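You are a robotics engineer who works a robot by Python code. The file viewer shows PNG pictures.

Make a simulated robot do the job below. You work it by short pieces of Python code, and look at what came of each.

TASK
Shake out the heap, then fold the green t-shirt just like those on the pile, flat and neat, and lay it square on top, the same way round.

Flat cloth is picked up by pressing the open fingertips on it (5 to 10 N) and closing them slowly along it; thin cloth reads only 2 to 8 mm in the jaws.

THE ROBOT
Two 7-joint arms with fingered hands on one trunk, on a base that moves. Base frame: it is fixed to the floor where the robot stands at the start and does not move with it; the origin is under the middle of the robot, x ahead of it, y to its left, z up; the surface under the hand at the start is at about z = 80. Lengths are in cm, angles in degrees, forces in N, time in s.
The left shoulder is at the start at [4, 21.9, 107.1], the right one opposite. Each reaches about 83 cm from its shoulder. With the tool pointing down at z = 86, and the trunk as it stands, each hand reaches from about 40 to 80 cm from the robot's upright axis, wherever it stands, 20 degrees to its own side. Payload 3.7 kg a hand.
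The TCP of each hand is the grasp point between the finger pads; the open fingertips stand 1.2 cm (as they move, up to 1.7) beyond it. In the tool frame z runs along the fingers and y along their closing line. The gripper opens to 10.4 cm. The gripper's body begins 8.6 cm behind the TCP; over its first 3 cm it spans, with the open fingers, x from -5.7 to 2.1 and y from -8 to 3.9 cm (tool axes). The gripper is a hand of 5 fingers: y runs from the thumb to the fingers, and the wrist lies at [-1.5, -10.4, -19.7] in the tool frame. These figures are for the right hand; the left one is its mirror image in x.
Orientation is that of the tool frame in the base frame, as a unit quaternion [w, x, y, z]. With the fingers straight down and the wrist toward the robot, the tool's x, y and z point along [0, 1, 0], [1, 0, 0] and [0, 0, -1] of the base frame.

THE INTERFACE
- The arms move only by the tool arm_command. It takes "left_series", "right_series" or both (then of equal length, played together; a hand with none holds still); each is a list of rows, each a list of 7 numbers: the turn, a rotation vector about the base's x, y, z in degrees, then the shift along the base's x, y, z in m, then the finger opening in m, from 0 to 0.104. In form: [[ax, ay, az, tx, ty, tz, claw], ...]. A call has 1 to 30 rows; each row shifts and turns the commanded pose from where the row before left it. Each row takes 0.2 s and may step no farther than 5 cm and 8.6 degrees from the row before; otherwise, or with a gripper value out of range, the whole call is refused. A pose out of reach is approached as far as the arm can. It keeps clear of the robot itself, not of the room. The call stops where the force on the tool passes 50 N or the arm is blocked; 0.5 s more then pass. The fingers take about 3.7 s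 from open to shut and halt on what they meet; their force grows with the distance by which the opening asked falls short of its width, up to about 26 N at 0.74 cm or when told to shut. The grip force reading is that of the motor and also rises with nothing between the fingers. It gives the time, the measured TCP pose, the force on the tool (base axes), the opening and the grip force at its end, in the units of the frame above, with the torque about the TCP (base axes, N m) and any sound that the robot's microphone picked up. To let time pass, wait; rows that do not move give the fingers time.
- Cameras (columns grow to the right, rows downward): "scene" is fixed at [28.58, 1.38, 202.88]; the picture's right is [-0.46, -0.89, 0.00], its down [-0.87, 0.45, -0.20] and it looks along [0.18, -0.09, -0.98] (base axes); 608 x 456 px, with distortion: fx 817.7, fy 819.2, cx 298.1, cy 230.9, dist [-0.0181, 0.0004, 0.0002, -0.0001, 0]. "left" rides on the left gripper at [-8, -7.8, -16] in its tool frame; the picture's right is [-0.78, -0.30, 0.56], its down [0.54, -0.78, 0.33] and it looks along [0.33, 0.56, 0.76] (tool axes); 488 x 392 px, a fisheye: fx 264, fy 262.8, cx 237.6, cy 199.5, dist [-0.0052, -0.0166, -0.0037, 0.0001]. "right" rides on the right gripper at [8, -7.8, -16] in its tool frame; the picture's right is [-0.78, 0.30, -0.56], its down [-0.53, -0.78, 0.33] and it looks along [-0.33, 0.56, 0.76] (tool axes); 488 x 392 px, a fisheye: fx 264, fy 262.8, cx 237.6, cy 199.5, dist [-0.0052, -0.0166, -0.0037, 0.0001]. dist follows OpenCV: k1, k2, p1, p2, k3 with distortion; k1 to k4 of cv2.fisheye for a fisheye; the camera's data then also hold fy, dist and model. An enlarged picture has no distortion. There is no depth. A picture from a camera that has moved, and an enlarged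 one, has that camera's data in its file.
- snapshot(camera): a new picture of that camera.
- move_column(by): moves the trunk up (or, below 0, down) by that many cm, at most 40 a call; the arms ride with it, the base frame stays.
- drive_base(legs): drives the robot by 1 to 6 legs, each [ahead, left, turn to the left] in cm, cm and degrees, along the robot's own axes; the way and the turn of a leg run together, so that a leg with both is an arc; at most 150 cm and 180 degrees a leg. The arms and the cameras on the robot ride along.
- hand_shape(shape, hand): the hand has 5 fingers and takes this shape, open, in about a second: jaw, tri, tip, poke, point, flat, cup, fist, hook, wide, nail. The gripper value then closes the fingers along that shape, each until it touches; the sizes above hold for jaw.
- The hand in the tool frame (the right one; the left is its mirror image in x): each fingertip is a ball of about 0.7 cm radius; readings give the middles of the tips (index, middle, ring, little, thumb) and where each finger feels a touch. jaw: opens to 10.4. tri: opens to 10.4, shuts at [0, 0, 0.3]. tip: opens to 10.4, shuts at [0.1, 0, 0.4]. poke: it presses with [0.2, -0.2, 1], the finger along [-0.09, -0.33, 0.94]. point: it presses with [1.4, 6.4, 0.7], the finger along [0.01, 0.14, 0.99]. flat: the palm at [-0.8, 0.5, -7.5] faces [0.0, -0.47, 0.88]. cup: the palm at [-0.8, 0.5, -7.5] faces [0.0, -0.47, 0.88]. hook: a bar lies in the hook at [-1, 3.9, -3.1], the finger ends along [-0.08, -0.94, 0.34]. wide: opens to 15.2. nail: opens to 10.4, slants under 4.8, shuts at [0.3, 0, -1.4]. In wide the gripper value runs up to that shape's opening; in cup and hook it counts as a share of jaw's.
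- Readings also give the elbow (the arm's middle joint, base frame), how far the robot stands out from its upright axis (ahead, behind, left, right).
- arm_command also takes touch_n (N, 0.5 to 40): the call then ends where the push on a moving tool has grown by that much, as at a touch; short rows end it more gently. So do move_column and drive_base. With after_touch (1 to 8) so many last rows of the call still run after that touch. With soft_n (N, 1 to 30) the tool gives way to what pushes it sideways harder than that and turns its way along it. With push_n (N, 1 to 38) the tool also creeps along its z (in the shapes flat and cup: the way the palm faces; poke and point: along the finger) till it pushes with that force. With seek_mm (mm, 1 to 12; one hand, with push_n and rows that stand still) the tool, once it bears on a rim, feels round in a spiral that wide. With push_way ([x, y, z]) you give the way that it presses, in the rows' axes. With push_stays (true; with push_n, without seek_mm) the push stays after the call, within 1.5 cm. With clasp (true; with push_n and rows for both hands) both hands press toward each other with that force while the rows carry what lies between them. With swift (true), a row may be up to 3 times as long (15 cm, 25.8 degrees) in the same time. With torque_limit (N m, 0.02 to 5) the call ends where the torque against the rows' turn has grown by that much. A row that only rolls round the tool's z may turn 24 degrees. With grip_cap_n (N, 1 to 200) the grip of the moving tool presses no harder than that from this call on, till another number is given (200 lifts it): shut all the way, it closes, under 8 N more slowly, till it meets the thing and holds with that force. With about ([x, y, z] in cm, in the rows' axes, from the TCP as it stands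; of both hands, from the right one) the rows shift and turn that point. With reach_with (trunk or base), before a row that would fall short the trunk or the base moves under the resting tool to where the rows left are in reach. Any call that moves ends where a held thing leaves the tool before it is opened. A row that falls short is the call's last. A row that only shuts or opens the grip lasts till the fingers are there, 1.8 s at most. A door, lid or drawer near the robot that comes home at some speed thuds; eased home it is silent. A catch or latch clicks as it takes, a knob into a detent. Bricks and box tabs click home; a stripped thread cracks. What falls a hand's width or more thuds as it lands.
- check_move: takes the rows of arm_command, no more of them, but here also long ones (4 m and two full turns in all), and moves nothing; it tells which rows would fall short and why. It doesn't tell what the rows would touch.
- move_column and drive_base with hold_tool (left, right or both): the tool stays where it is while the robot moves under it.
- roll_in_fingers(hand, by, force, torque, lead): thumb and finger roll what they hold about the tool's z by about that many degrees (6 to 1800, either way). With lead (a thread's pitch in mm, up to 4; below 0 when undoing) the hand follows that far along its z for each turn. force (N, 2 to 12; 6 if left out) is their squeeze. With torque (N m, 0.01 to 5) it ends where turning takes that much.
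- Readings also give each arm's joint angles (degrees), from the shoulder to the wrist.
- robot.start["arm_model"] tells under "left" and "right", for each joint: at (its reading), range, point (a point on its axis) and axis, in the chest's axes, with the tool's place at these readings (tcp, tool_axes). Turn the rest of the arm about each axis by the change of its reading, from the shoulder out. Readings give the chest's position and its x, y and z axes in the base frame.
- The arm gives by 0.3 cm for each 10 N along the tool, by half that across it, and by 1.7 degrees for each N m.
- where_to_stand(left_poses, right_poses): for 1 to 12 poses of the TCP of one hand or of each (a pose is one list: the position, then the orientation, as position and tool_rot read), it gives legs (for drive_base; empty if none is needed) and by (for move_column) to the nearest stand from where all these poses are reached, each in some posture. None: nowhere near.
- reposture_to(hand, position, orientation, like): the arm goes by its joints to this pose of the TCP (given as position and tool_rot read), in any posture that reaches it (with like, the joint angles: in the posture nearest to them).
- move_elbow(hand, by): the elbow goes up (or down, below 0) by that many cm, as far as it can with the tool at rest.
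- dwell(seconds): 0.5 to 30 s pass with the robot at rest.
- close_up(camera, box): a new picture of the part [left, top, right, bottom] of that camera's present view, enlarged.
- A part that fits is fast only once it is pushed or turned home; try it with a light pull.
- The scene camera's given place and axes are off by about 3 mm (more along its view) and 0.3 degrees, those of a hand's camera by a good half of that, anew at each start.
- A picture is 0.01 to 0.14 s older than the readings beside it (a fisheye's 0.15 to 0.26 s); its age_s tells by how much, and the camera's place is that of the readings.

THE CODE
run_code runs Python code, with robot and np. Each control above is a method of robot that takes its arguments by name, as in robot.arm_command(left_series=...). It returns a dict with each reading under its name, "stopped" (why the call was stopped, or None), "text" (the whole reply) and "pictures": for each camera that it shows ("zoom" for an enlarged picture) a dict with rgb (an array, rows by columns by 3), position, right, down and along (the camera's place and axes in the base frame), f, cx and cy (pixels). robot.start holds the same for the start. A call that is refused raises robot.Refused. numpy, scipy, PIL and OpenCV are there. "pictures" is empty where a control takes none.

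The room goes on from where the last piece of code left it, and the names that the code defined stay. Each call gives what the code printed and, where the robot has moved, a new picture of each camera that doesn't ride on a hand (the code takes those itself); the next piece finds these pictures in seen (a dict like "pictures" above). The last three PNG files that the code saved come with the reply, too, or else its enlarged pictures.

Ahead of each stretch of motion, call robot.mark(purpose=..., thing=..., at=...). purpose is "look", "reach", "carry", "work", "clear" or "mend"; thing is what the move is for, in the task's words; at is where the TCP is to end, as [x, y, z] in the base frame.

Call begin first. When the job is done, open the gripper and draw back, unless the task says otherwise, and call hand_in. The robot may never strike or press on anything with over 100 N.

Request:
begin()

```text
The code runs in /workdir/runs/start0.
t: 0.0
left_position: [50.74, 20.33, 108.19]
left_tool_rot: [0.002, 0.708, 0.706, -0.001]
left_contact_force: [0.0, 0.0, 0.0]
left_wrist_torque: [0.0, 0.0, 0.0]
left_opening: 10.37
left_grasp_force: 0.1
left_shape: jaw
left_fingertips: [[-0.6, 5.84, 0.31], [1.09, 5.93, 0.43], [2.76, 5.94, -0.1], [4.27, 5.7, -1.87], [0.0, -5.93, 0.11]]
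left_joint angles: [103.6, 46.1, -67.7, 101.8, 75.3, -97.6, 51.4]
left_elbow: [26.51, 43.5, 113.39]
right_position: [50.55, -24.64, 106.11]
right_tool_rot: [0.002, 0.705, 0.709, 0.001]
right_contact_force: [0.0, 0.0, 0.0]
right_wrist_torque: [0.0, 0.0, 0.0]
right_opening: 10.37
right_grasp_force: 0.1
right_shape: jaw
right_fingertips: [[0.58, 5.82, 0.24], [-1.2, 5.83, 0.44], [-2.74, 5.92, 0.07], [-4.27, 5.75, -1.86], [-0.06, -5.84, 0.21]]
right_joint angles: [91.7, 50.4, -55.1, 104.4, -110.0, 100.7, -135.1]
right_elbow: [25.4, -45.31, 108.89]
trunk travel left (down, up): [-30.9, 16.3]
robot x, y, heading: [0.15, -0.43, 0.1]
stands out: [58.0, 39.0, 51.0, 53.0]
chest position: [0.19, -0.02, 107.09]
chest axes: [[1.0, 0.0, -0.0019], [0.0, 1.0, 0.0001], [0.0019, -0.0001, 1.0]]
at 0 s; pictures: scene
```

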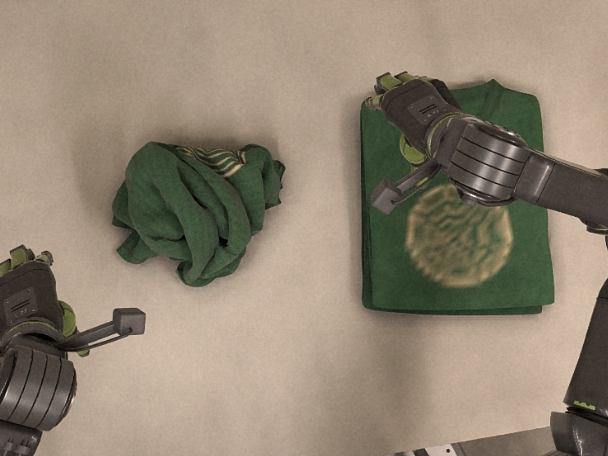

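```python
import numpy as np, cv2, json
from PIL import Image
print(robot.start.keys())
print(robot.start["arm_model"])
p=robot.start["pictures"]["scene"]
print({k:v for k,v in p.items() if k!='rgb'})
def save(p,name,scale=1):
    im=Image.fromarray(np.asarray(p['rgb']).astype(np.uint8))
    if scale!=1: im=im.resize((int(im.width*scale),int(im.height*scale)),Image.LANCZOS)
    im.save(name)
r=robot.snapshot(camera="left"); L0=r['pictures']['left']; save(L0,'left.png',2)
r=robot.snapshot(camera="right"); R0=r['pictures']['right']; save(R0,'right.png',2)
print({k:v for k,v in R0.items() if k!='rgb'})
save(p,'scene.png',2)
```

```text
dict_keys(['stopped', 'text', 't', 'left_position', 'left_tool_rot', 'left_contact_force', 'left_wrist_torque', 'left_opening', 'left_grasp_force', 'left_shape', 'left_fingertips', 'left_joint angles', 'left_elbow', 'right_position', 'right_tool_rot', 'right_contact_force', 'right_wrist_torque', 'right_opening', 'right_grasp_force', 'right_shape', 'right_fingertips', 'right_joint angles', 'right_elbow', 'trunk travel left (down, up)', 'robot x, y, heading', 'stands out', 'chest position', 'chest axes', 'pictures', 'arm_model'])
{'left': {'at': [103.62, 46.1, -67.65, 101.77, 75.28, -97.56, 51.43], 'range': [[-66.0, 170.0], [-23.0, 147.0], [-147.0, 147.0], [2.0, 144.0], [-164.0, 164.0], [-115.0, 115.0], [-172.0, 172.0]], 'point': [[3.8, 15.08, 0.06], [3.8, 21.93, 0.06], [10.21, 28.79, 1.63], [26.28, 43.51, 6.33], [31.65, 37.4, 11.4], [39.78, 21.97, 21.01], [43.11, 21.94, 16.64]], 'axis': [[0.0, -1.0, 0.0001], [-0.2373, 0.0001, 0.9714], [-0.6735, -0.7206, -0.1644], [0.4856, -0.2637, -0.8334], [-0.4082, 0.7747, -0.483], [-0.6243, -0.6229, -0.4715], [-0.6066, 0.0061, 0.795]], 'slides': [False, False, False, False, False, False, False], 'tcp': [50.33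, 20.34, 1.36], 'tool_axes': [[0.0043, 1.0, -0.0044], [1.0, -0.0042, 0.006], [0.006, -0.0045, -1.0]]}, 'right': {'at': [91.72, 50.44, -55.06, 104.42, -109.98, 100.66, -135.07], 'range': [[-66.0, 170.0], [-23.0, 147.0], [-147.0, 147.0], [2.0, 144.0], [-164.0, 164.0], [-115.0, 115.0], [-172.0, 172.0]], 'point': [[3.8, -15.05, 0.07], [3.8, -21.9, 0.07], [9.86, -29.24, 0.26], [25.22, -45.31, 1.9], [30.84, -40.0, 7.57], [39.51, -26.11, 18.89], [42.86, -26.11, 14.53]], 'axis': [[0.0, -1.0, 0.0001], [0.0319, -0.0001, -0.9995], [0.6366, -0.7709, 0.0204], [-0.4674, -0.3647, 0.8053], [0.4355, 0.6978, 0.5687], [-0.5633, 0.7041, -0.4324], [0.6095, 0.0008, -0.7928]], 'slides': [False, False, False, False, False, False, False], 'tcp': [50.14, -24.61, -0.74], 'tool_axes': [[-0.0049, 1.0, -0.0028], [0.9999, 0.0049, 0.0097], [0.0097, -0.0027, -0.9999]]}}
{'position': array([ 28.58,   1.38, 202.88]), 'right': array([-0.4615, -0.8871,  0.    ]), 'down': array([-0.869 ,  0.4521, -0.2009]), 'along': array([ 0.1783, -0.0927, -0.9796]), 'f': 817.7, 'cx': 298.1, 'cy': 230.9, 'fy': 819.2, 'dist': array([-0.0181,  0.0004,  0.0002, -0.0001,  0.    ]), 'model': 'radial', 'age_s': 0.024}
{'position': array([ 42.75, -16.63, 122.12]), 'right': array([ 0.2962, -0.7734,  0.5606]), 'down': array([-0.7725, -0.539 , -0.3355]), 'along': array([ 0.5616, -0.3336, -0.7571]), 'f': 264.0, 'cx': 237.6, 'cy': 199.5, 'fy': 262.8, 'dist': array([-0.0052, -0.0166, -0.0037,  0.0001]), 'model': 'fisheye', 'age_s': 0.199}
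at 0 s; pictures: left.png, right.png, scene.png
```

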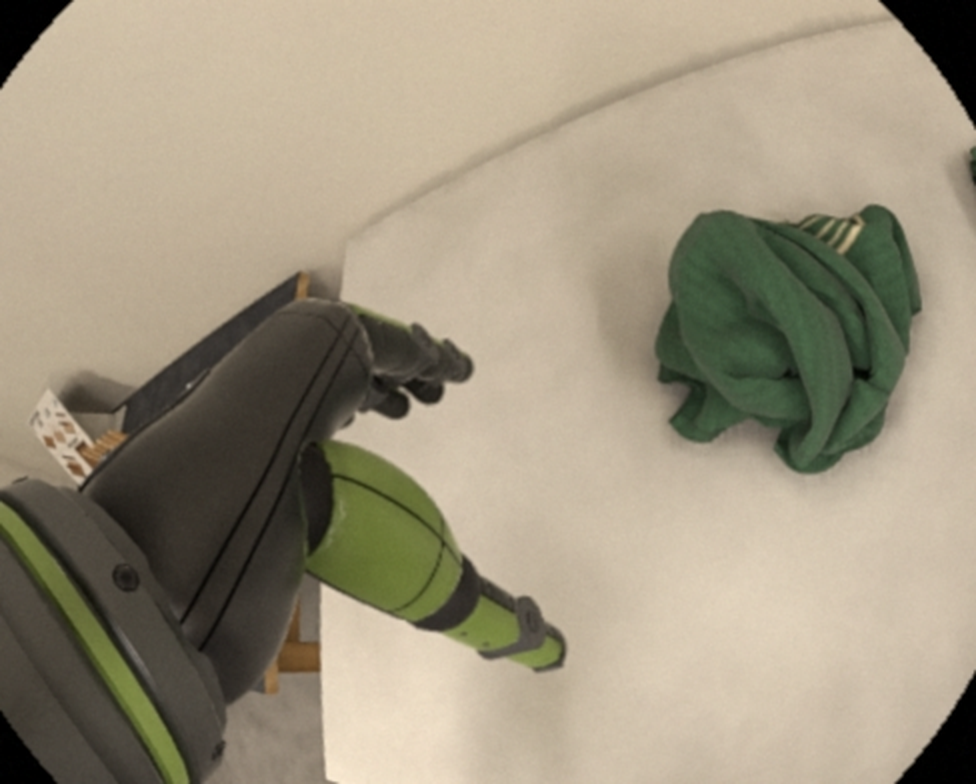

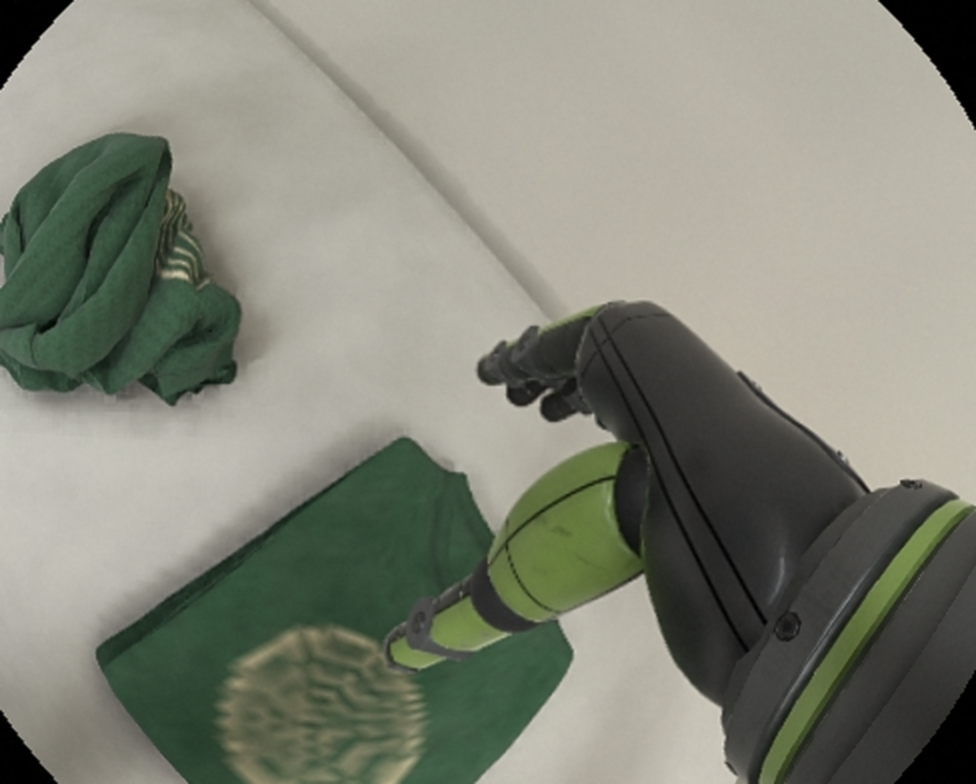

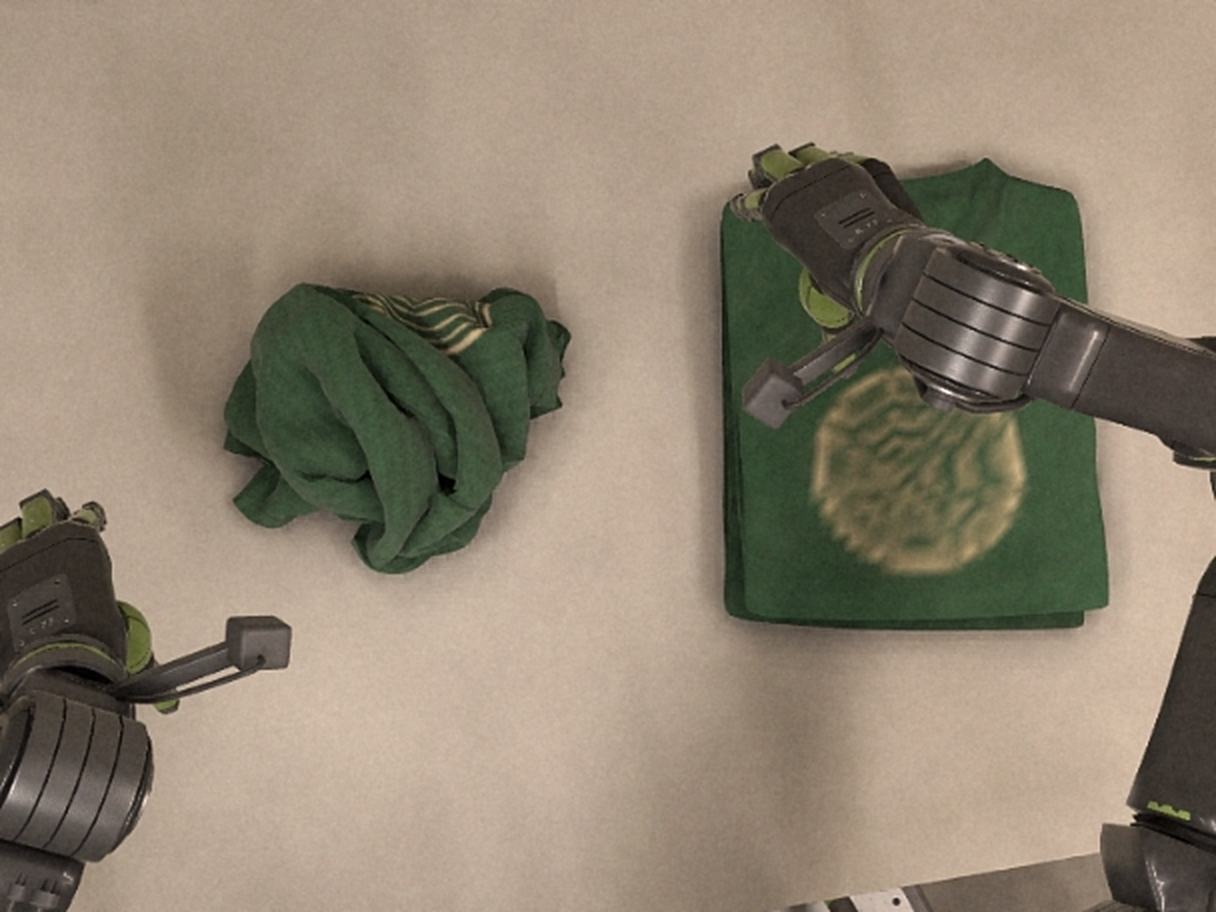

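```python
def proj(p,P):
    P=np.asarray(P,float); sh=P.shape[:-1]; P=P.reshape(-1,3)
    d=P-np.asarray(p['position'])
    x=d@np.asarray(p['right']); y=d@np.asarray(p['down']); z=d@np.asarray(p['along'])
    f=p['f']; fy=p.get('fy',f); m=p.get('model',None)
    if m=='fisheye':
        k=p['dist']; r=np.hypot(x,y); th=np.arctan2(r,z)
        td=th*(1+k[0]*th**2+k[1]*th**4+k[2]*th**6+k[3]*th**8)
        s=td/np.maximum(r,1e-9); u=x*s; v=y*s
        u[th>1.35]=1e3
    else:
        u=x/z; v=y/z
        if m is not None and 'dist' in p:
            k=p['dist']; r2=u*u+v*v; c=1+k[0]*r2+k[1]*r2**2+k[4]*r2**3
            u,v=u*c+2*k[2]*u*v+k[3]*(r2+2*u*u), v*c+k[2]*(r2+2*v*v)+2*k[3]*u*v
    return np.stack([u*f+p['cx'],v*fy+p['cy']],-1).reshape(sh+(2,))
def ray(p,u,v):
    f=p['f']; fy=p.get('fy',f); m=p.get('model',None)
    a=(u-p['cx'])/f; b=(v-p['cy'])/fy
    if m=='fisheye':
        k=p['dist']; td=np.hypot(a,b); th=td
        for i in range(30): th=td/(1+k[0]*th**2+k[1]*th**4+k[2]*th**6+k[3]*th**8)
        s=np.sin(th)/max(td,1e-9); d=np.array([a*s,b*s,np.cos(th)])
    else:
        x,y=a,b
        if m is not None and 'dist' in p:
            k=p['dist']
            for i in range(20):
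                r2=x*x+y*y; c=1+k[0]*r2+k[1]*r2**2+k[4]*r2**3
                x=(a-(2*k[2]*x*y+k[3]*(r2+2*x*x)))/c; y=(b-(k[2]*(r2+2*y*y)+2*k[3]*x*y))/c
        d=np.array([x,y,1.]); d/=np.linalg.norm(d)
    return d[0]*np.asarray(p['right'])+d[1]*np.asarray(p['down'])+d[2]*np.asarray(p['along'])
def onz(p,u,v,z=80):
    d=ray(p,u,v); o=np.asarray(p['position']); return o+d*(z-o[2])/d[2]
def tri(*obs):
    A=np.zeros((3,3)); b=np.zeros(3)
    for p,u,v in obs:
        d=ray(p,u,v); d/=np.linalg.norm(d); M=np.eye(3)-np.outer(d,d); A+=M; b+=M@np.asarray(p['position'])
    X=np.linalg.solve(A,b)
    err=[np.linalg.norm(np.cross(X-np.asarray(p['position']),ray(p,u,v))) for p,u,v in obs]
    return X.round(2),np.round(err,2)
def ortho(p,z=80,xr=(10,110),yr=(-70,70),s=8,name=None,grid=True,gain=1):
    xs=np.arange(xr[1],xr[0],-1/s); ys=np.arange(yr[1],yr[0],-1/s)
    Y,X=np.meshgrid(ys,xs); P=np.stack([X,Y,np.full_like(X,z)],-1)
    uv=proj(p,P).astype(np.float32)
    im=cv2.remap(np.asarray(p['rgb']).astype(np.uint8),uv[...,0],uv[...,1],cv2.INTER_CUBIC)
    if gain!=1: im=np.clip(255*(im/255.)**(1/gain),0,255).astype(np.uint8)
    raw=im.copy()
    if grid:
        ov=im.copy()
        for x in range(int(np.ceil(xr[0]/10)*10),int(xr[1])+1,10):
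            r=int(round((xr[1]-x)*s)); cv2.line(ov,(0,r),(im.shape[1],r),(0,255,255),1)
        for y in range(int(np.ceil(yr[0]/10)*10),int(yr[1])+1,10):
            c=int(round((yr[1]-y)*s)); cv2.line(ov,(c,0),(c,im.shape[0]),(0,255,255),1)
        im=cv2.addWeighted(ov,0.35,im,0.65,0)
        for x in range(int(np.ceil(xr[0]/10)*10),int(xr[1])+1,10):
            r=int(round((xr[1]-x)*s)); cv2.putText(im,str(x),(2,r-2),0,0.45,(255,0,0),1)
        for y in range(int(np.ceil(yr[0]/10)*10),int(yr[1])+1,10):
            c=int(round((yr[1]-y)*s)); cv2.putText(im,str(y),(c+2,12),0,0.45,(255,0,0),1)
    if name: Image.fromarray(im).save(name)
    return raw
S0=robot.start['pictures']['scene']
ortho(S0,name='o1.png',xr=(0,120),yr=(-80,80),s=7)
ortho(L0,name='o2.png',xr=(0,120),yr=(-80,80),s=7)
ortho(R0,name='o3.png',xr=(0,120),yr=(-80,80),s=7)
```

```text
at 0 s; pictures: o1.png, o2.png, o3.png
```

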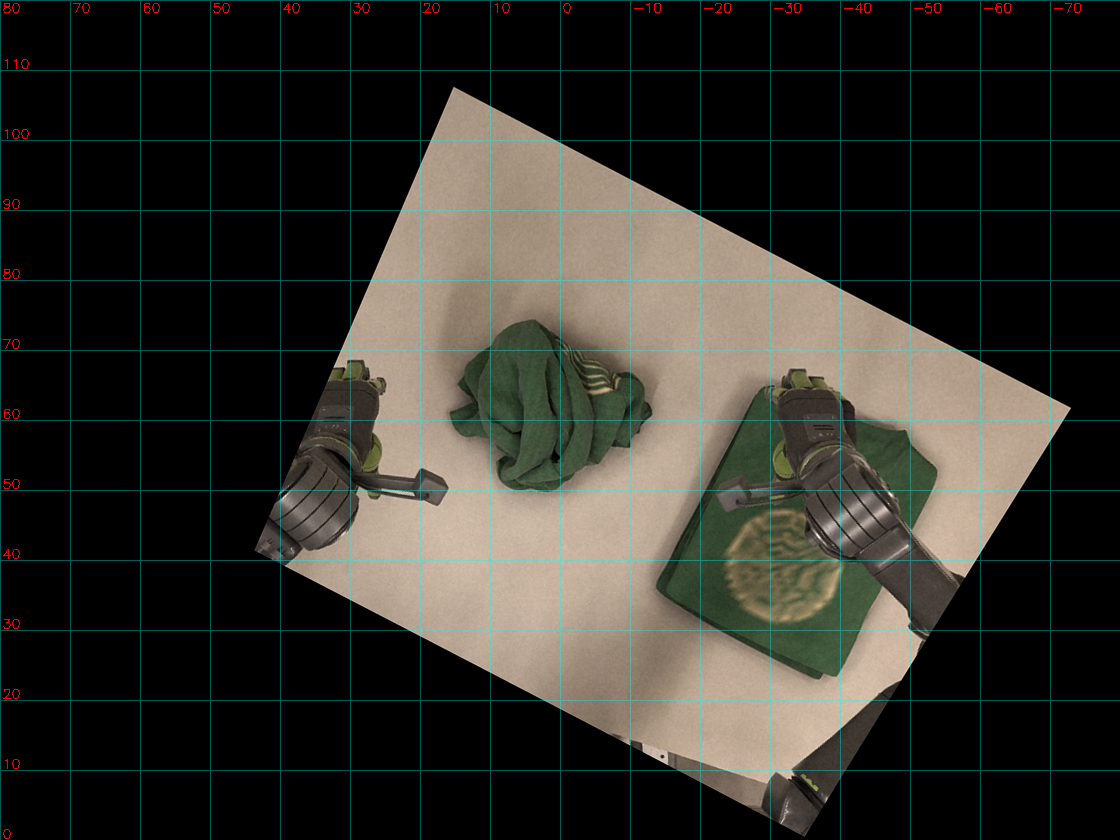

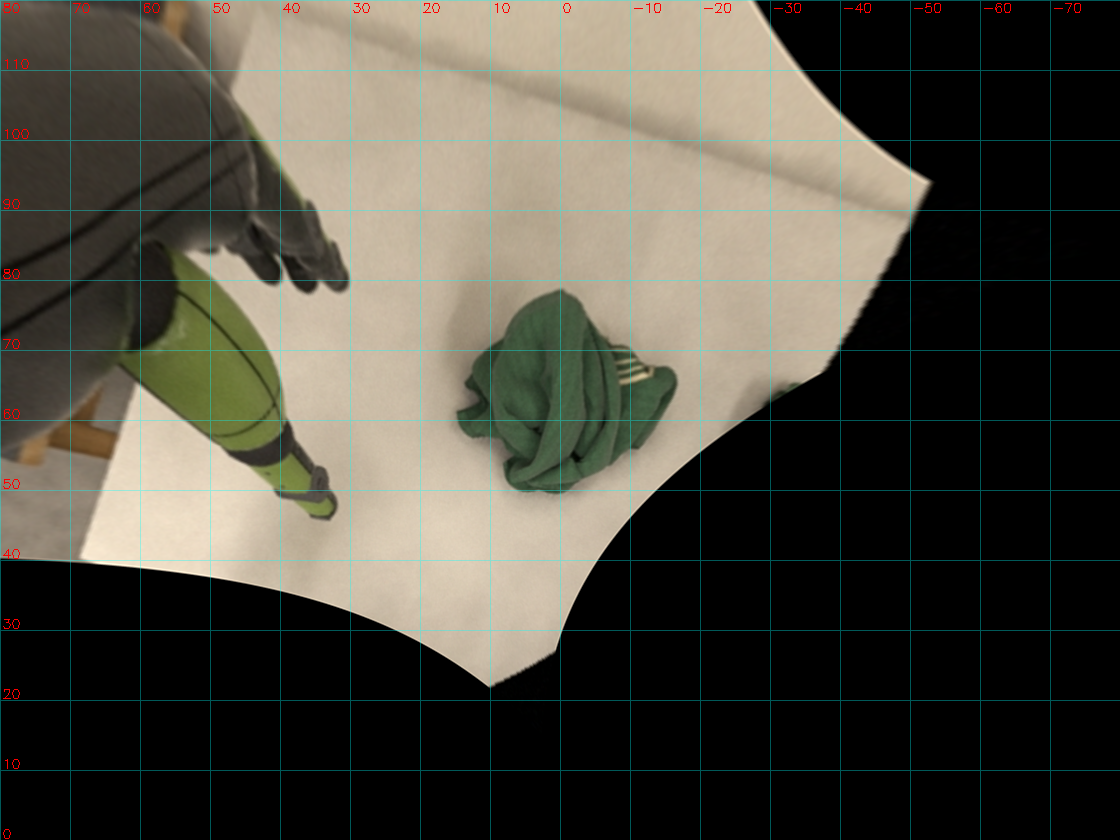

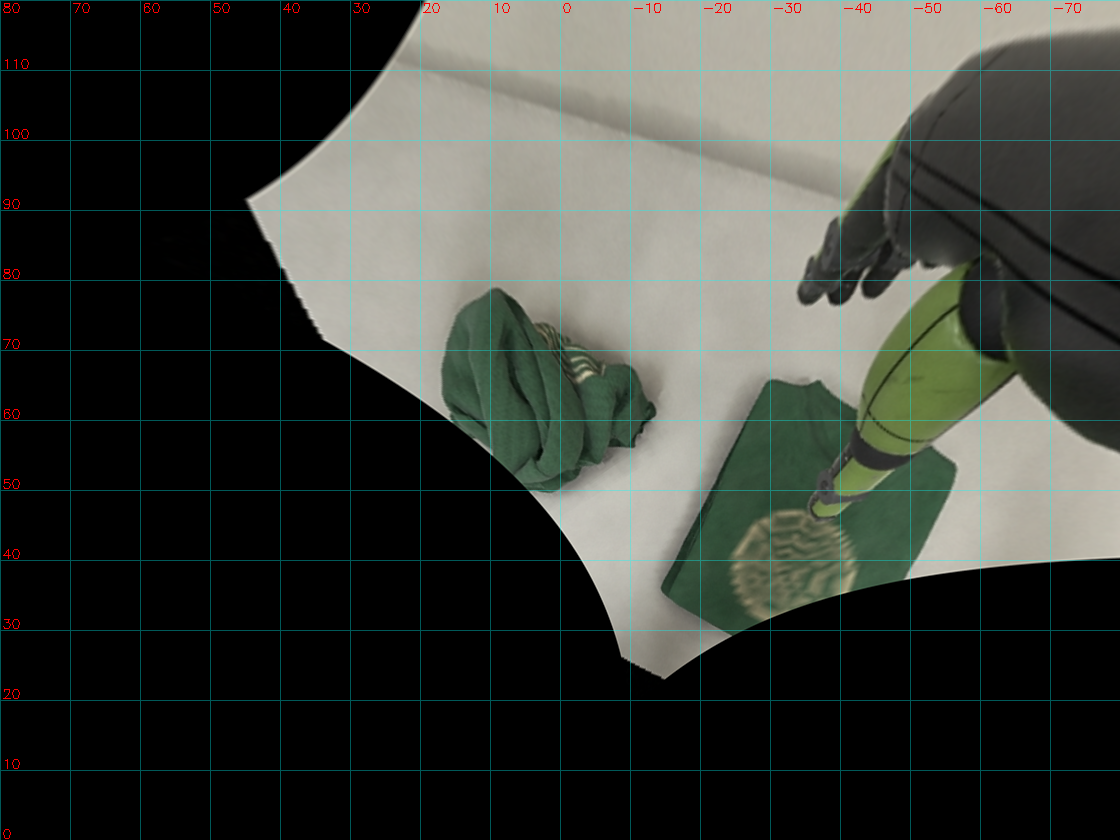

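```python
def zoom(cam,box,name=None,gain=1.0,scale=1):
    r=robot.close_up(camera=cam,box=[int(b) for b in box]); p=r['pictures']['zoom']
    if name:
        im=np.asarray(p['rgb']).astype(float)
        im=np.clip(255*(im/255.)**(1/gain),0,255).astype(np.uint8)
        im=Image.fromarray(im)
        if scale!=1: im=im.resize((int(im.width*scale),int(im.height*scale)),Image.LANCZOS)
        im.save(name)
    return p
Zp=zoom('scene',[330,60,590,330],'z1.png',1.5,2)
print({k:(v if k!='rgb' else v.shape) for k,v in Zp.items()})
Zh=zoom('scene',[95,125,305,305],'z2.png',1.6,2)
Zr=zoom('right',[30,200,300,392],'z3.png',1.6,2)
```

```text
{'position': array([ 28.58,   1.38, 202.88]), 'right': array([-0.4615, -0.8871,  0.    ]), 'down': array([-0.869 ,  0.4521, -0.2009]), 'along': array([ 0.1783, -0.0927, -0.9796]), 'f': 1374.4, 'cx': 80.6, 'cy': 287.7, 'age_s': 0.024, 'rgb': (454, 608, 3)}
at 0 s; pictures: z1.png, z2.png, z3.png
```

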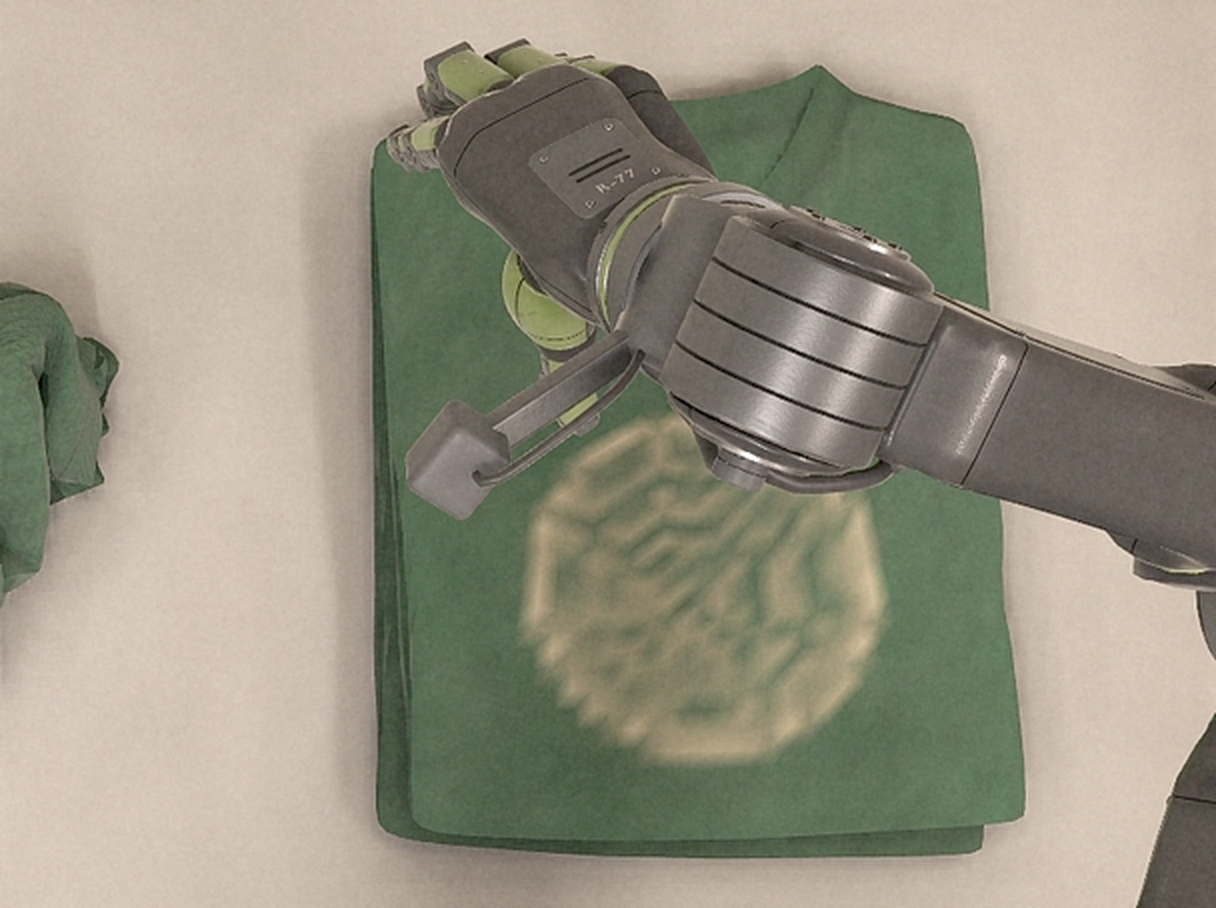

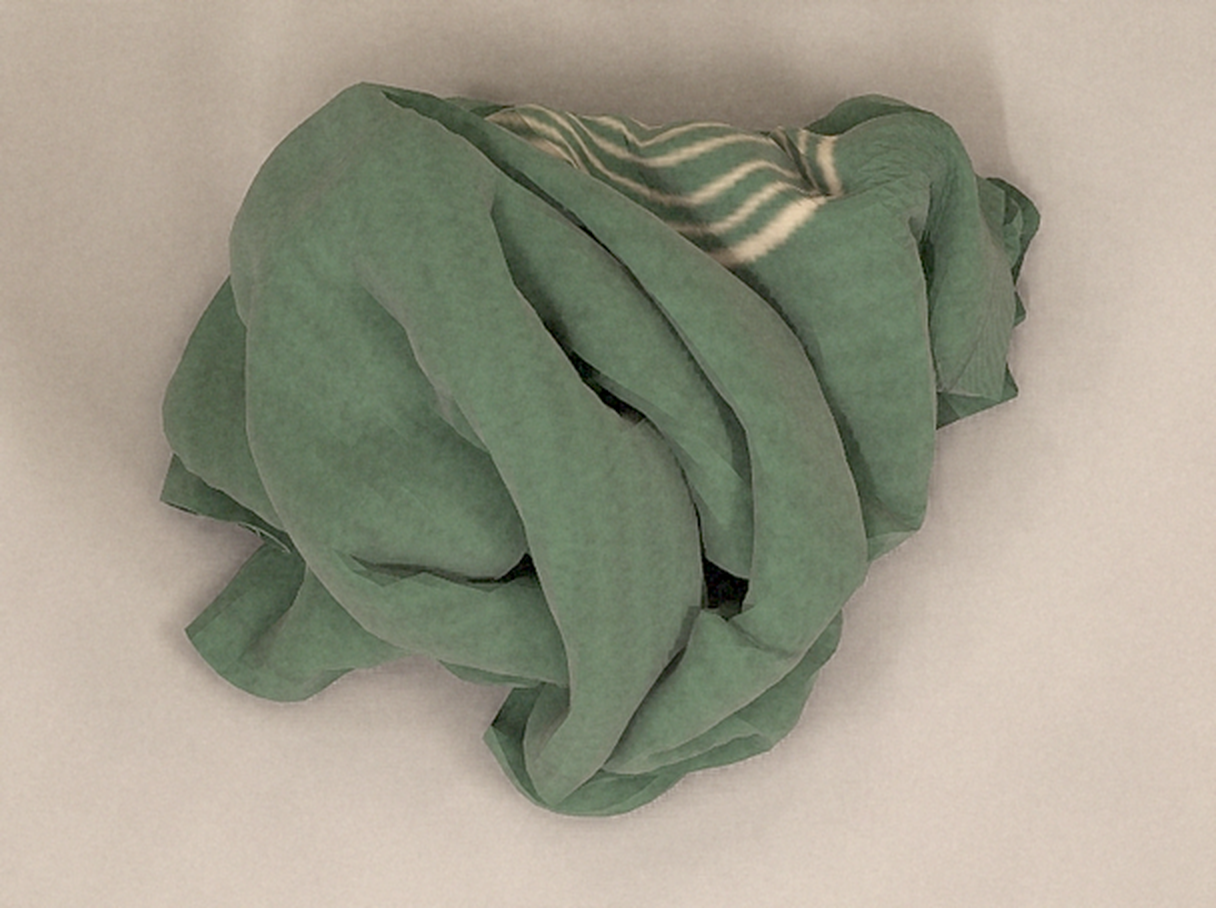

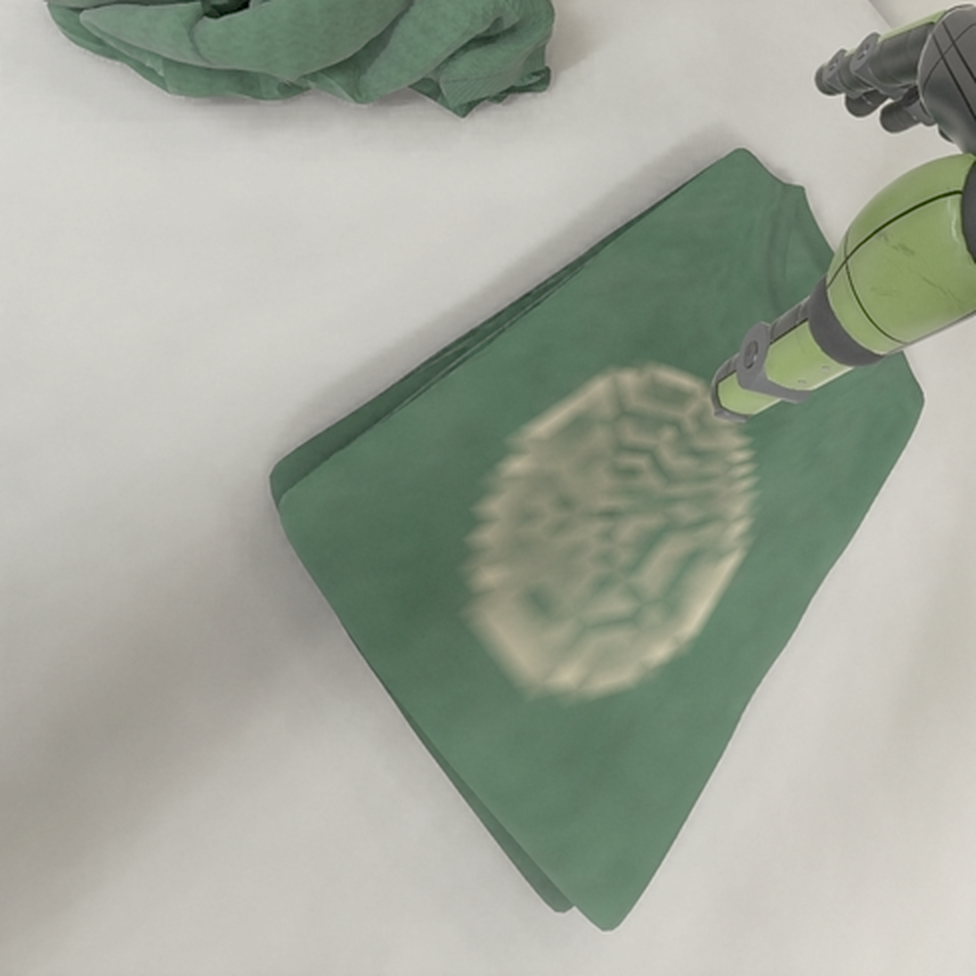

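```python
import time
Za=zoom('scene',[205,130,300,225],'z1.png',1.7,2)
Zb=zoom('right',[0,50,140,215],'z2.png',1.7,2)
Zc=zoom('left',[315,90,475,250],'z3.png',1.7,2)
```

```text
at 0 s; pictures: z1.png, z2.png, z3.png
```

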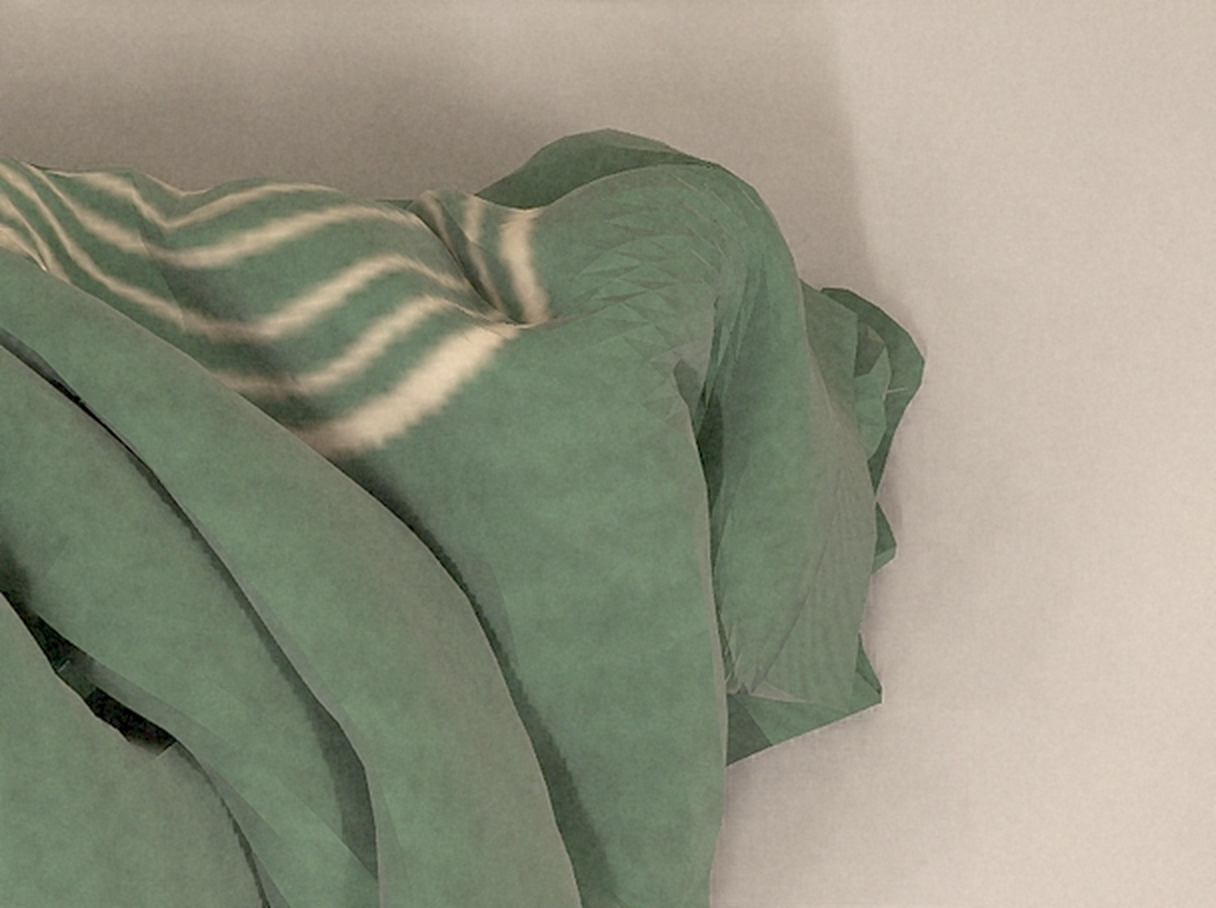

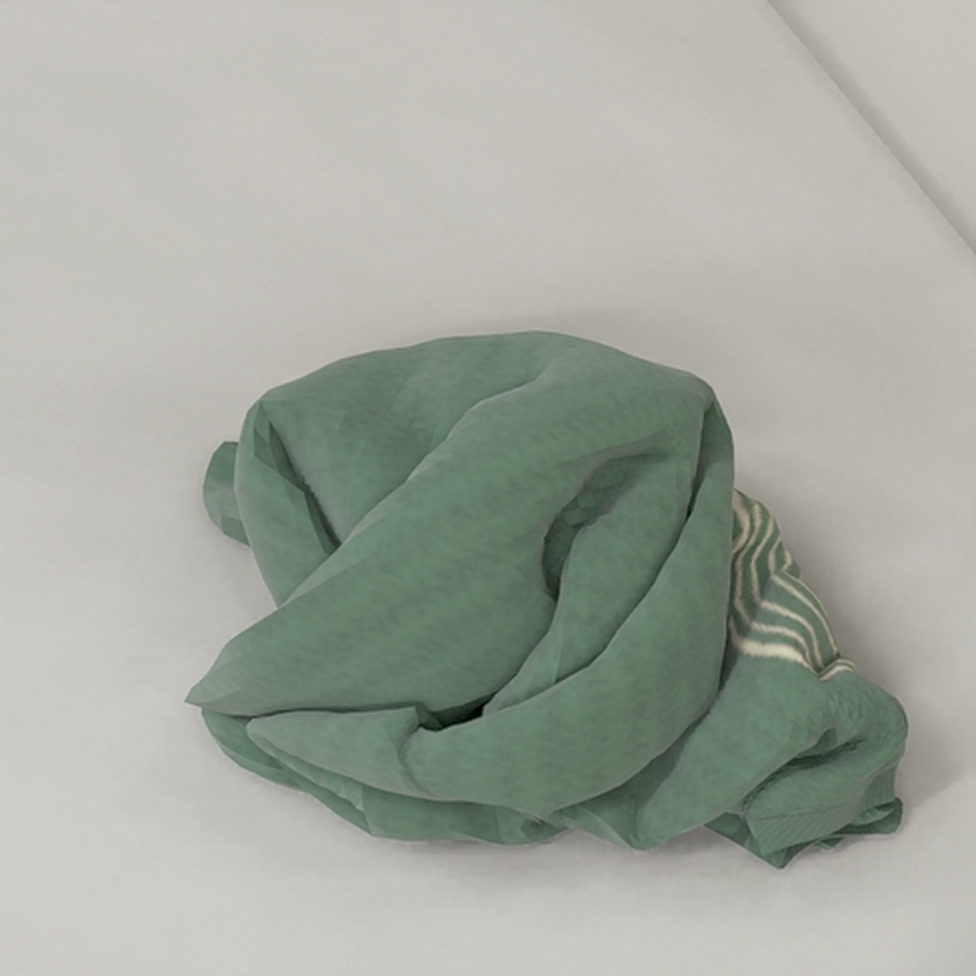

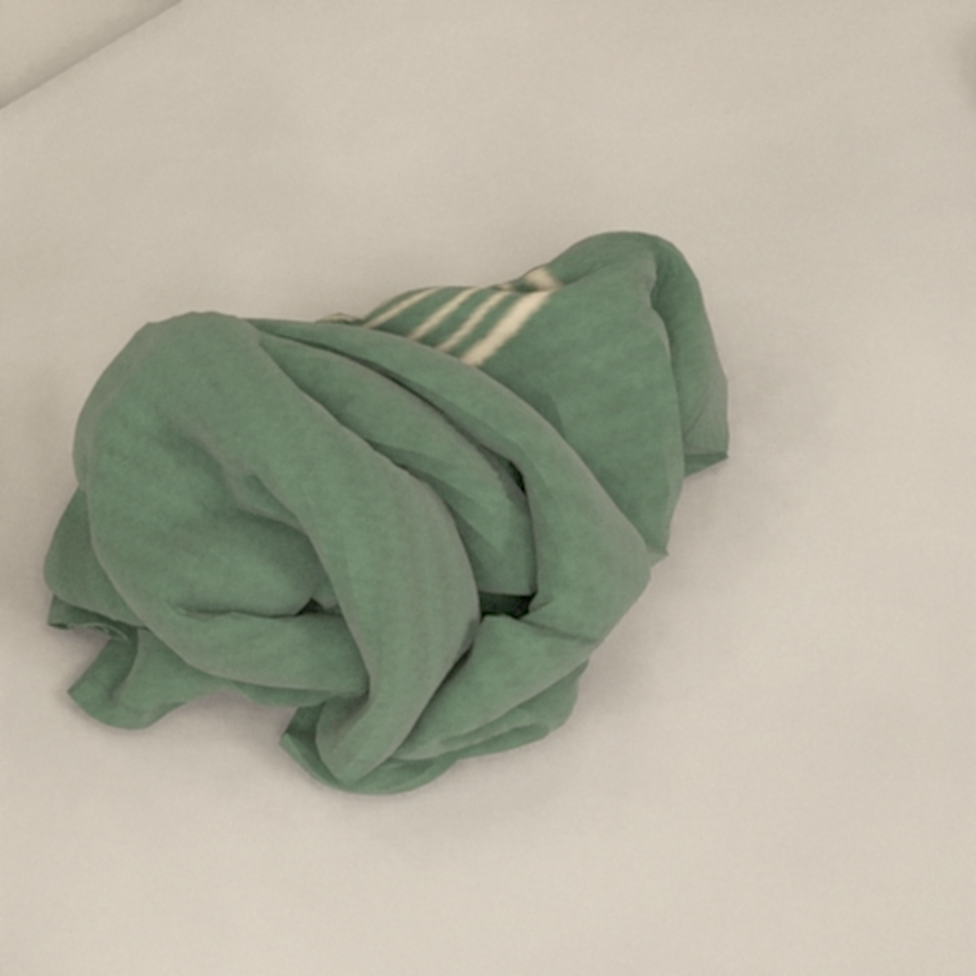

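```python
print('corner',tri((Za,880/2,700/2),(Zb,785/2,866/2),(Zc,728/2,460/2)))
print('band end in',tri((Za,745/2,690/2),(Zb,750/2,820/2)))
print('band end out',tri((Za,853/2,700/2),(Zb,760/2,851/2)))
print('print tip',tri((Za,510/2,330/2),(Zb,808/2,665/2),(Zc,548/2,295/2)))
print('top hump',tri((Za,690/2,175/2),(Zb,880/2,690/2),(Zc,640/2,240/2)))
print('heap top',tri((Zh,365/2,85/2),(Zb,712/2,385/2),(Zc,215/2,313/2)))
print('pile NL',tri((Zp,418/2,828/2),(Zr,282/2,500/2)))
print('pile NR',tri((Zp,1022/2,818/2),(Zr,612/2,930/2)))
print('pile FR',tri((Zp,968/2,125/2),(Zr,924/2,398/2)))
print('pile FL',tri((Zp,378/2,145/2),(Zr,740/2,148/2)))
print('pile low NR',tri((Zp,982/2,850/2),(Zr,565/2,911/2)))
print('pile low NL',tri((Zp,382/2,828/2),(Zr,272/2,472/2)))
for k in [(410,452),(548,426),(450,444)]: print(onz(S0,*k))
for k in [(163,388),(160,300),(173,120)]: print('left edge',onz(L0,*k))
from scipy.spatial.transform import Rotation as Rot, Slerp
def q2R(q): return Rot.from_quat([q[1],q[2],q[3],q[0]])
def R2q(R): q=R.as_quat(); return [q[3],q[0],q[1],q[2]]
print(robot.check_move(right_series=[[0,0,0,0.07,0.14,-0.24,0.06]])['text'])
```

```text
corner (array([ 55.77, -10.47,  80.8 ]), array([0.64, 0.5 , 0.42]))
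band end in (array([57.39, -8.13, 79.82]), array([0.17, 0.17]))
band end out (array([56.23, -9.51, 80.3 ]), array([0.05, 0.05]))
print tip (array([61.61, -7.29, 88.86]), array([0.54, 0.28, 0.33]))
top hump (array([ 62.11, -10.4 ,  89.06]), array([0.5 , 0.3 , 0.79]))
heap top (array([68.96,  1.96, 91.41]), array([1.66, 0.28, 1.63]))
pile NL (array([ 35.17, -15.36,  80.52]), array([0.37, 0.37]))
pile NR (array([ 23.71, -38.62,  83.75]), array([0.55, 0.55]))
pile FR (array([ 51.81, -51.62,  85.39]), array([0.24, 0.24]))
pile FL (array([ 63.21, -28.1 ,  84.51]), array([0.34, 0.34]))
pile low NR (array([ 23.16, -37.06,  81.48]), array([0.52, 0.52]))
pile low NL (array([ 35.92, -14.12,  79.3 ]), array([0.43, 0.43]))
[14.335203   -9.56518119 80.        ]
[  8.17675724 -29.3057046   80.        ]
[ 12.62037271 -15.28929819  80.        ]
left edge [40.63726211 68.3853937  80.        ]
left edge [63.1200913 61.2168813 80.       ]
left edge [119.14332797  43.29482904  80.        ]
every row is in reach
right fingertips at the last pose, as now bent (base frame): [[63.2, -10.0, 81.9], [63.3, -11.7, 81.9], [63.3, -13.4, 82.3], [63.1, -14.9, 84.2], [51.5, -10.7, 82.0]]
at 0 s; pictures: scene
```

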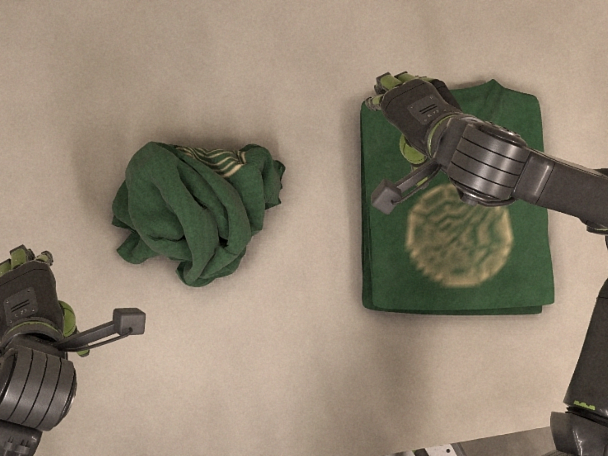

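```python
ST=dict(robot.start)
OP={'left':10.37,'right':10.37}
def upd(r):
    for k,v in r.items():
        if k not in('pictures',): ST[k]=v
    return r
def pos(h): return np.array(ST[h+'_position'],float)
def rot(h): return q2R(ST[h+'_tool_rot'])
R_DOWN=Rot.from_matrix(np.array([[0,1,0],[1,0,0],[0,0,-1]]).T)
def ori(yaw=0,pitch=0,roll=0):
    # pitch>0: fingers tip forward (away from the wrist side); roll about the hand's forward axis; then yaw about z
    return Rot.from_euler('z',yaw,degrees=True)*Rot.from_euler('x',roll,degrees=True)*Rot.from_euler('y',-pitch,degrees=True)*R_DOWN
from scipy.interpolate import PchipInterpolator, CubicSpline
def fill(h,wps):
    P=[pos(h)];Q=[rot(h)];O=[OP[h]]
    for w in wps:
        w=list(w)+[None]*(3-len(w))
        P.append(np.array(w[0],float) if w[0] is not None else P[-1]); Q.append(w[1] if w[1] is not None else Q[-1]); O.append(w[2] if w[2] is not None else O[-1])
    return np.array(P),Q,np.array(O,float)
def plan(left=None,right=None,v=4.2,w=7.5,ease=True,nmin=1):
    W={h:fill(h,x) for h,x in(('left',left),('right',right)) if x}
    n=len(next(iter(W.values()))[0]); seg=np.zeros(n-1)+1e-3
    for h,(P,Q,O) in W.items():
        assert len(P)==n
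        for i in range(n-1):
            seg[i]=max(seg[i],np.linalg.norm(P[i+1]-P[i])/v,np.degrees((Q[i+1]*Q[i].inv()).magnitude())/w)
    T=np.r_[0,np.cumsum(seg)]
    N=max(nmin,int(np.ceil(T[-1]))+(2 if ease and T[-1]>1.5 else 0))
    while True:
        wt=np.ones(N)
        if ease and N>=4: wt[0]=wt[-1]=0.35; wt[1]=wt[-2]=0.75
        ts=np.clip(np.r_[0,np.cumsum(wt)]/wt.sum()*T[-1],0,T[-1])
        out={};ok=True;poses={}
        for h,(P,Q,O) in W.items():
            p=PchipInterpolator(T,P,axis=0)(ts); q=Slerp(T,Rot.concatenate(Q))(ts); o=np.interp(ts,T,O)
            rows=[]
            for i in range(N):
                rv=np.degrees((q[i+1]*q[i].inv()).as_rotvec()); d=(p[i+1]-p[i])
                if np.linalg.norm(d)>4.95 or np.linalg.norm(rv)>8.5: ok=False
                rows.append([*map(float,rv),*map(float,d/100),float(np.clip(o[i+1]/100,0,0.104))])
            out[h]=rows
        if ok: return out
        N+=1
def status(r=None):
    s=f"t={ST['t']} stopped={ST.get('stopped')}"
    for h in('left','right'):
        s+=f"\n {h}: {ST[h+'_position']} F={ST[h+'_contact_force']} op={ST[h+'_opening']} g={ST[h+'_grasp_force']} q={ST[h+'_joint angles']} el={ST[h+'_elbow']}"
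    s+=f"\n base={ST['robot x, y, heading']} chest={ST['chest position']}"
    print(s)
def merge(rows,k):
    out=[]
    for i in range(0,len(rows),k):
        R_=Rot.identity(); d=np.zeros(3)
        for r in rows[i:i+k]: R_=Rot.from_rotvec(np.radians(r[:3]))*R_; d+=r[3:6]
        out.append([*map(float,np.degrees(R_.as_rotvec())),*map(float,d),r[6]])
    return out
def chk(pl):
    N=len(next(iter(pl.values()))); k=int(np.ceil(N/30))
    t=robot.check_move(**{h+'_series':merge(r,k) for h,r in pl.items()})['text']; return t
def run(pl,**kw):
    N=len(next(iter(pl.values()))); t0=time.time()
    for i in range(0,N,30):
        r=robot.arm_command(**{h+'_series':x[i:i+30] for h,x in pl.items()},**kw); upd(r)
        for h,x in pl.items(): OP[h]=x[i:i+30][-1][6]*100
        if r['stopped']: break
    print(f'rows={N} wall={time.time()-t0:.1f}')
    return r
def go(left=None,right=None,v=4.2,w=7.5,ease=True,nmin=1,check=True,**kw):
    pl=plan(left,right,v,w,ease,nmin)
    if check:
        t=chk(pl)
        if 'every row is in reach' not in t: print(t); raise Exception('not in reach')
    return run(pl,**kw)
def snap(cam,name=None,scale=2,gain=1.0):
    p=robot.snapshot(camera=cam)['pictures'][cam]
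    if name:
        im=np.clip(255*(np.asarray(p['rgb'])/255.)**(1/gain),0,255).astype(np.uint8)
        im=Image.fromarray(im); im.resize((int(im.width*scale),int(im.height*scale)),Image.LANCZOS).save(name)
    return p
def zoomat(cam,p,X,half,name,gain=1.6,scale=2):
    u,v=proj(p,np.array(X,float)); H,W=p['rgb'].shape[:2]
    return zoom(cam,[max(0,u-half),max(0,v-half),min(W,u+half),min(H,v+half)],name,gain,scale)
robot.mark(purpose="reach",thing="green t-shirt (shoulder by the collar)",at=[55.5,-7.5,81.5])
r=go(right=[([55,-8,95],ori(10),6.0)])
print(r['text'])
R1=snap('right','r.png'); Z1=zoomat('right',R1,[57,-7,83],70,'z1.png')
```

```text
rows=7 wall=2.7
t: 2.6
left_position: [50.75, 20.43, 108.16]
left_tool_rot: [0.003, 0.708, 0.706, -0.001]
left_contact_force: [0.2, -0.2, 0.1]
left_wrist_torque: [0.03, 0.04, 0.01]
left_opening: 10.37
left_grasp_force: 0.0
left_shape: jaw
left_fingertips: [[-0.6, 5.84, 0.31], [1.09, 5.93, 0.43], [2.76, 5.94, -0.1], [4.27, 5.7, -1.87], [0.0, -5.93, 0.11]]
left_joint angles: [103.6, 46.1, -67.6, 101.7, 75.3, -97.6, 51.4]
left_elbow: [26.51, 43.5, 113.39]
right_position: [54.86, -7.99, 95.07]
right_tool_rot: [0.001, 0.643, 0.766, 0.0]
right_contact_force: [-0.9, -0.2, -0.1]
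right_wrist_torque: [0.02, -0.14, -0.02]
right_opening: 6.02
right_grasp_force: 0.0
right_shape: jaw
right_fingertips: [[0.58, 3.62, 0.42], [-1.17, 3.72, 0.43], [-2.68, 3.86, -0.07], [-4.35, 4.02, -1.21], [0.0, -3.82, 0.29]]
right_joint angles: [83.5, 29.6, -66.8, 99.2, -123.5, 88.9, -127.5]
right_elbow: [32.41, -36.01, 104.71]
right joints allow a turn about the tool's z of: [130.0, -30.0]
trunk travel left (down, up): [-30.9, 16.3]
robot x, y, heading: [0.15, -0.43, 0.1]
stands out: [62.0, 39.0, 51.0, 43.0]
chest position: [0.23, 0.05, 107.1]
chest axes: [[1.0, 0.0, -0.0022], [0.0, 1.0, -0.0005], [0.0022, 0.0005, 1.0]]
at 3 s; pictures: scene, r.png, z1.png
```

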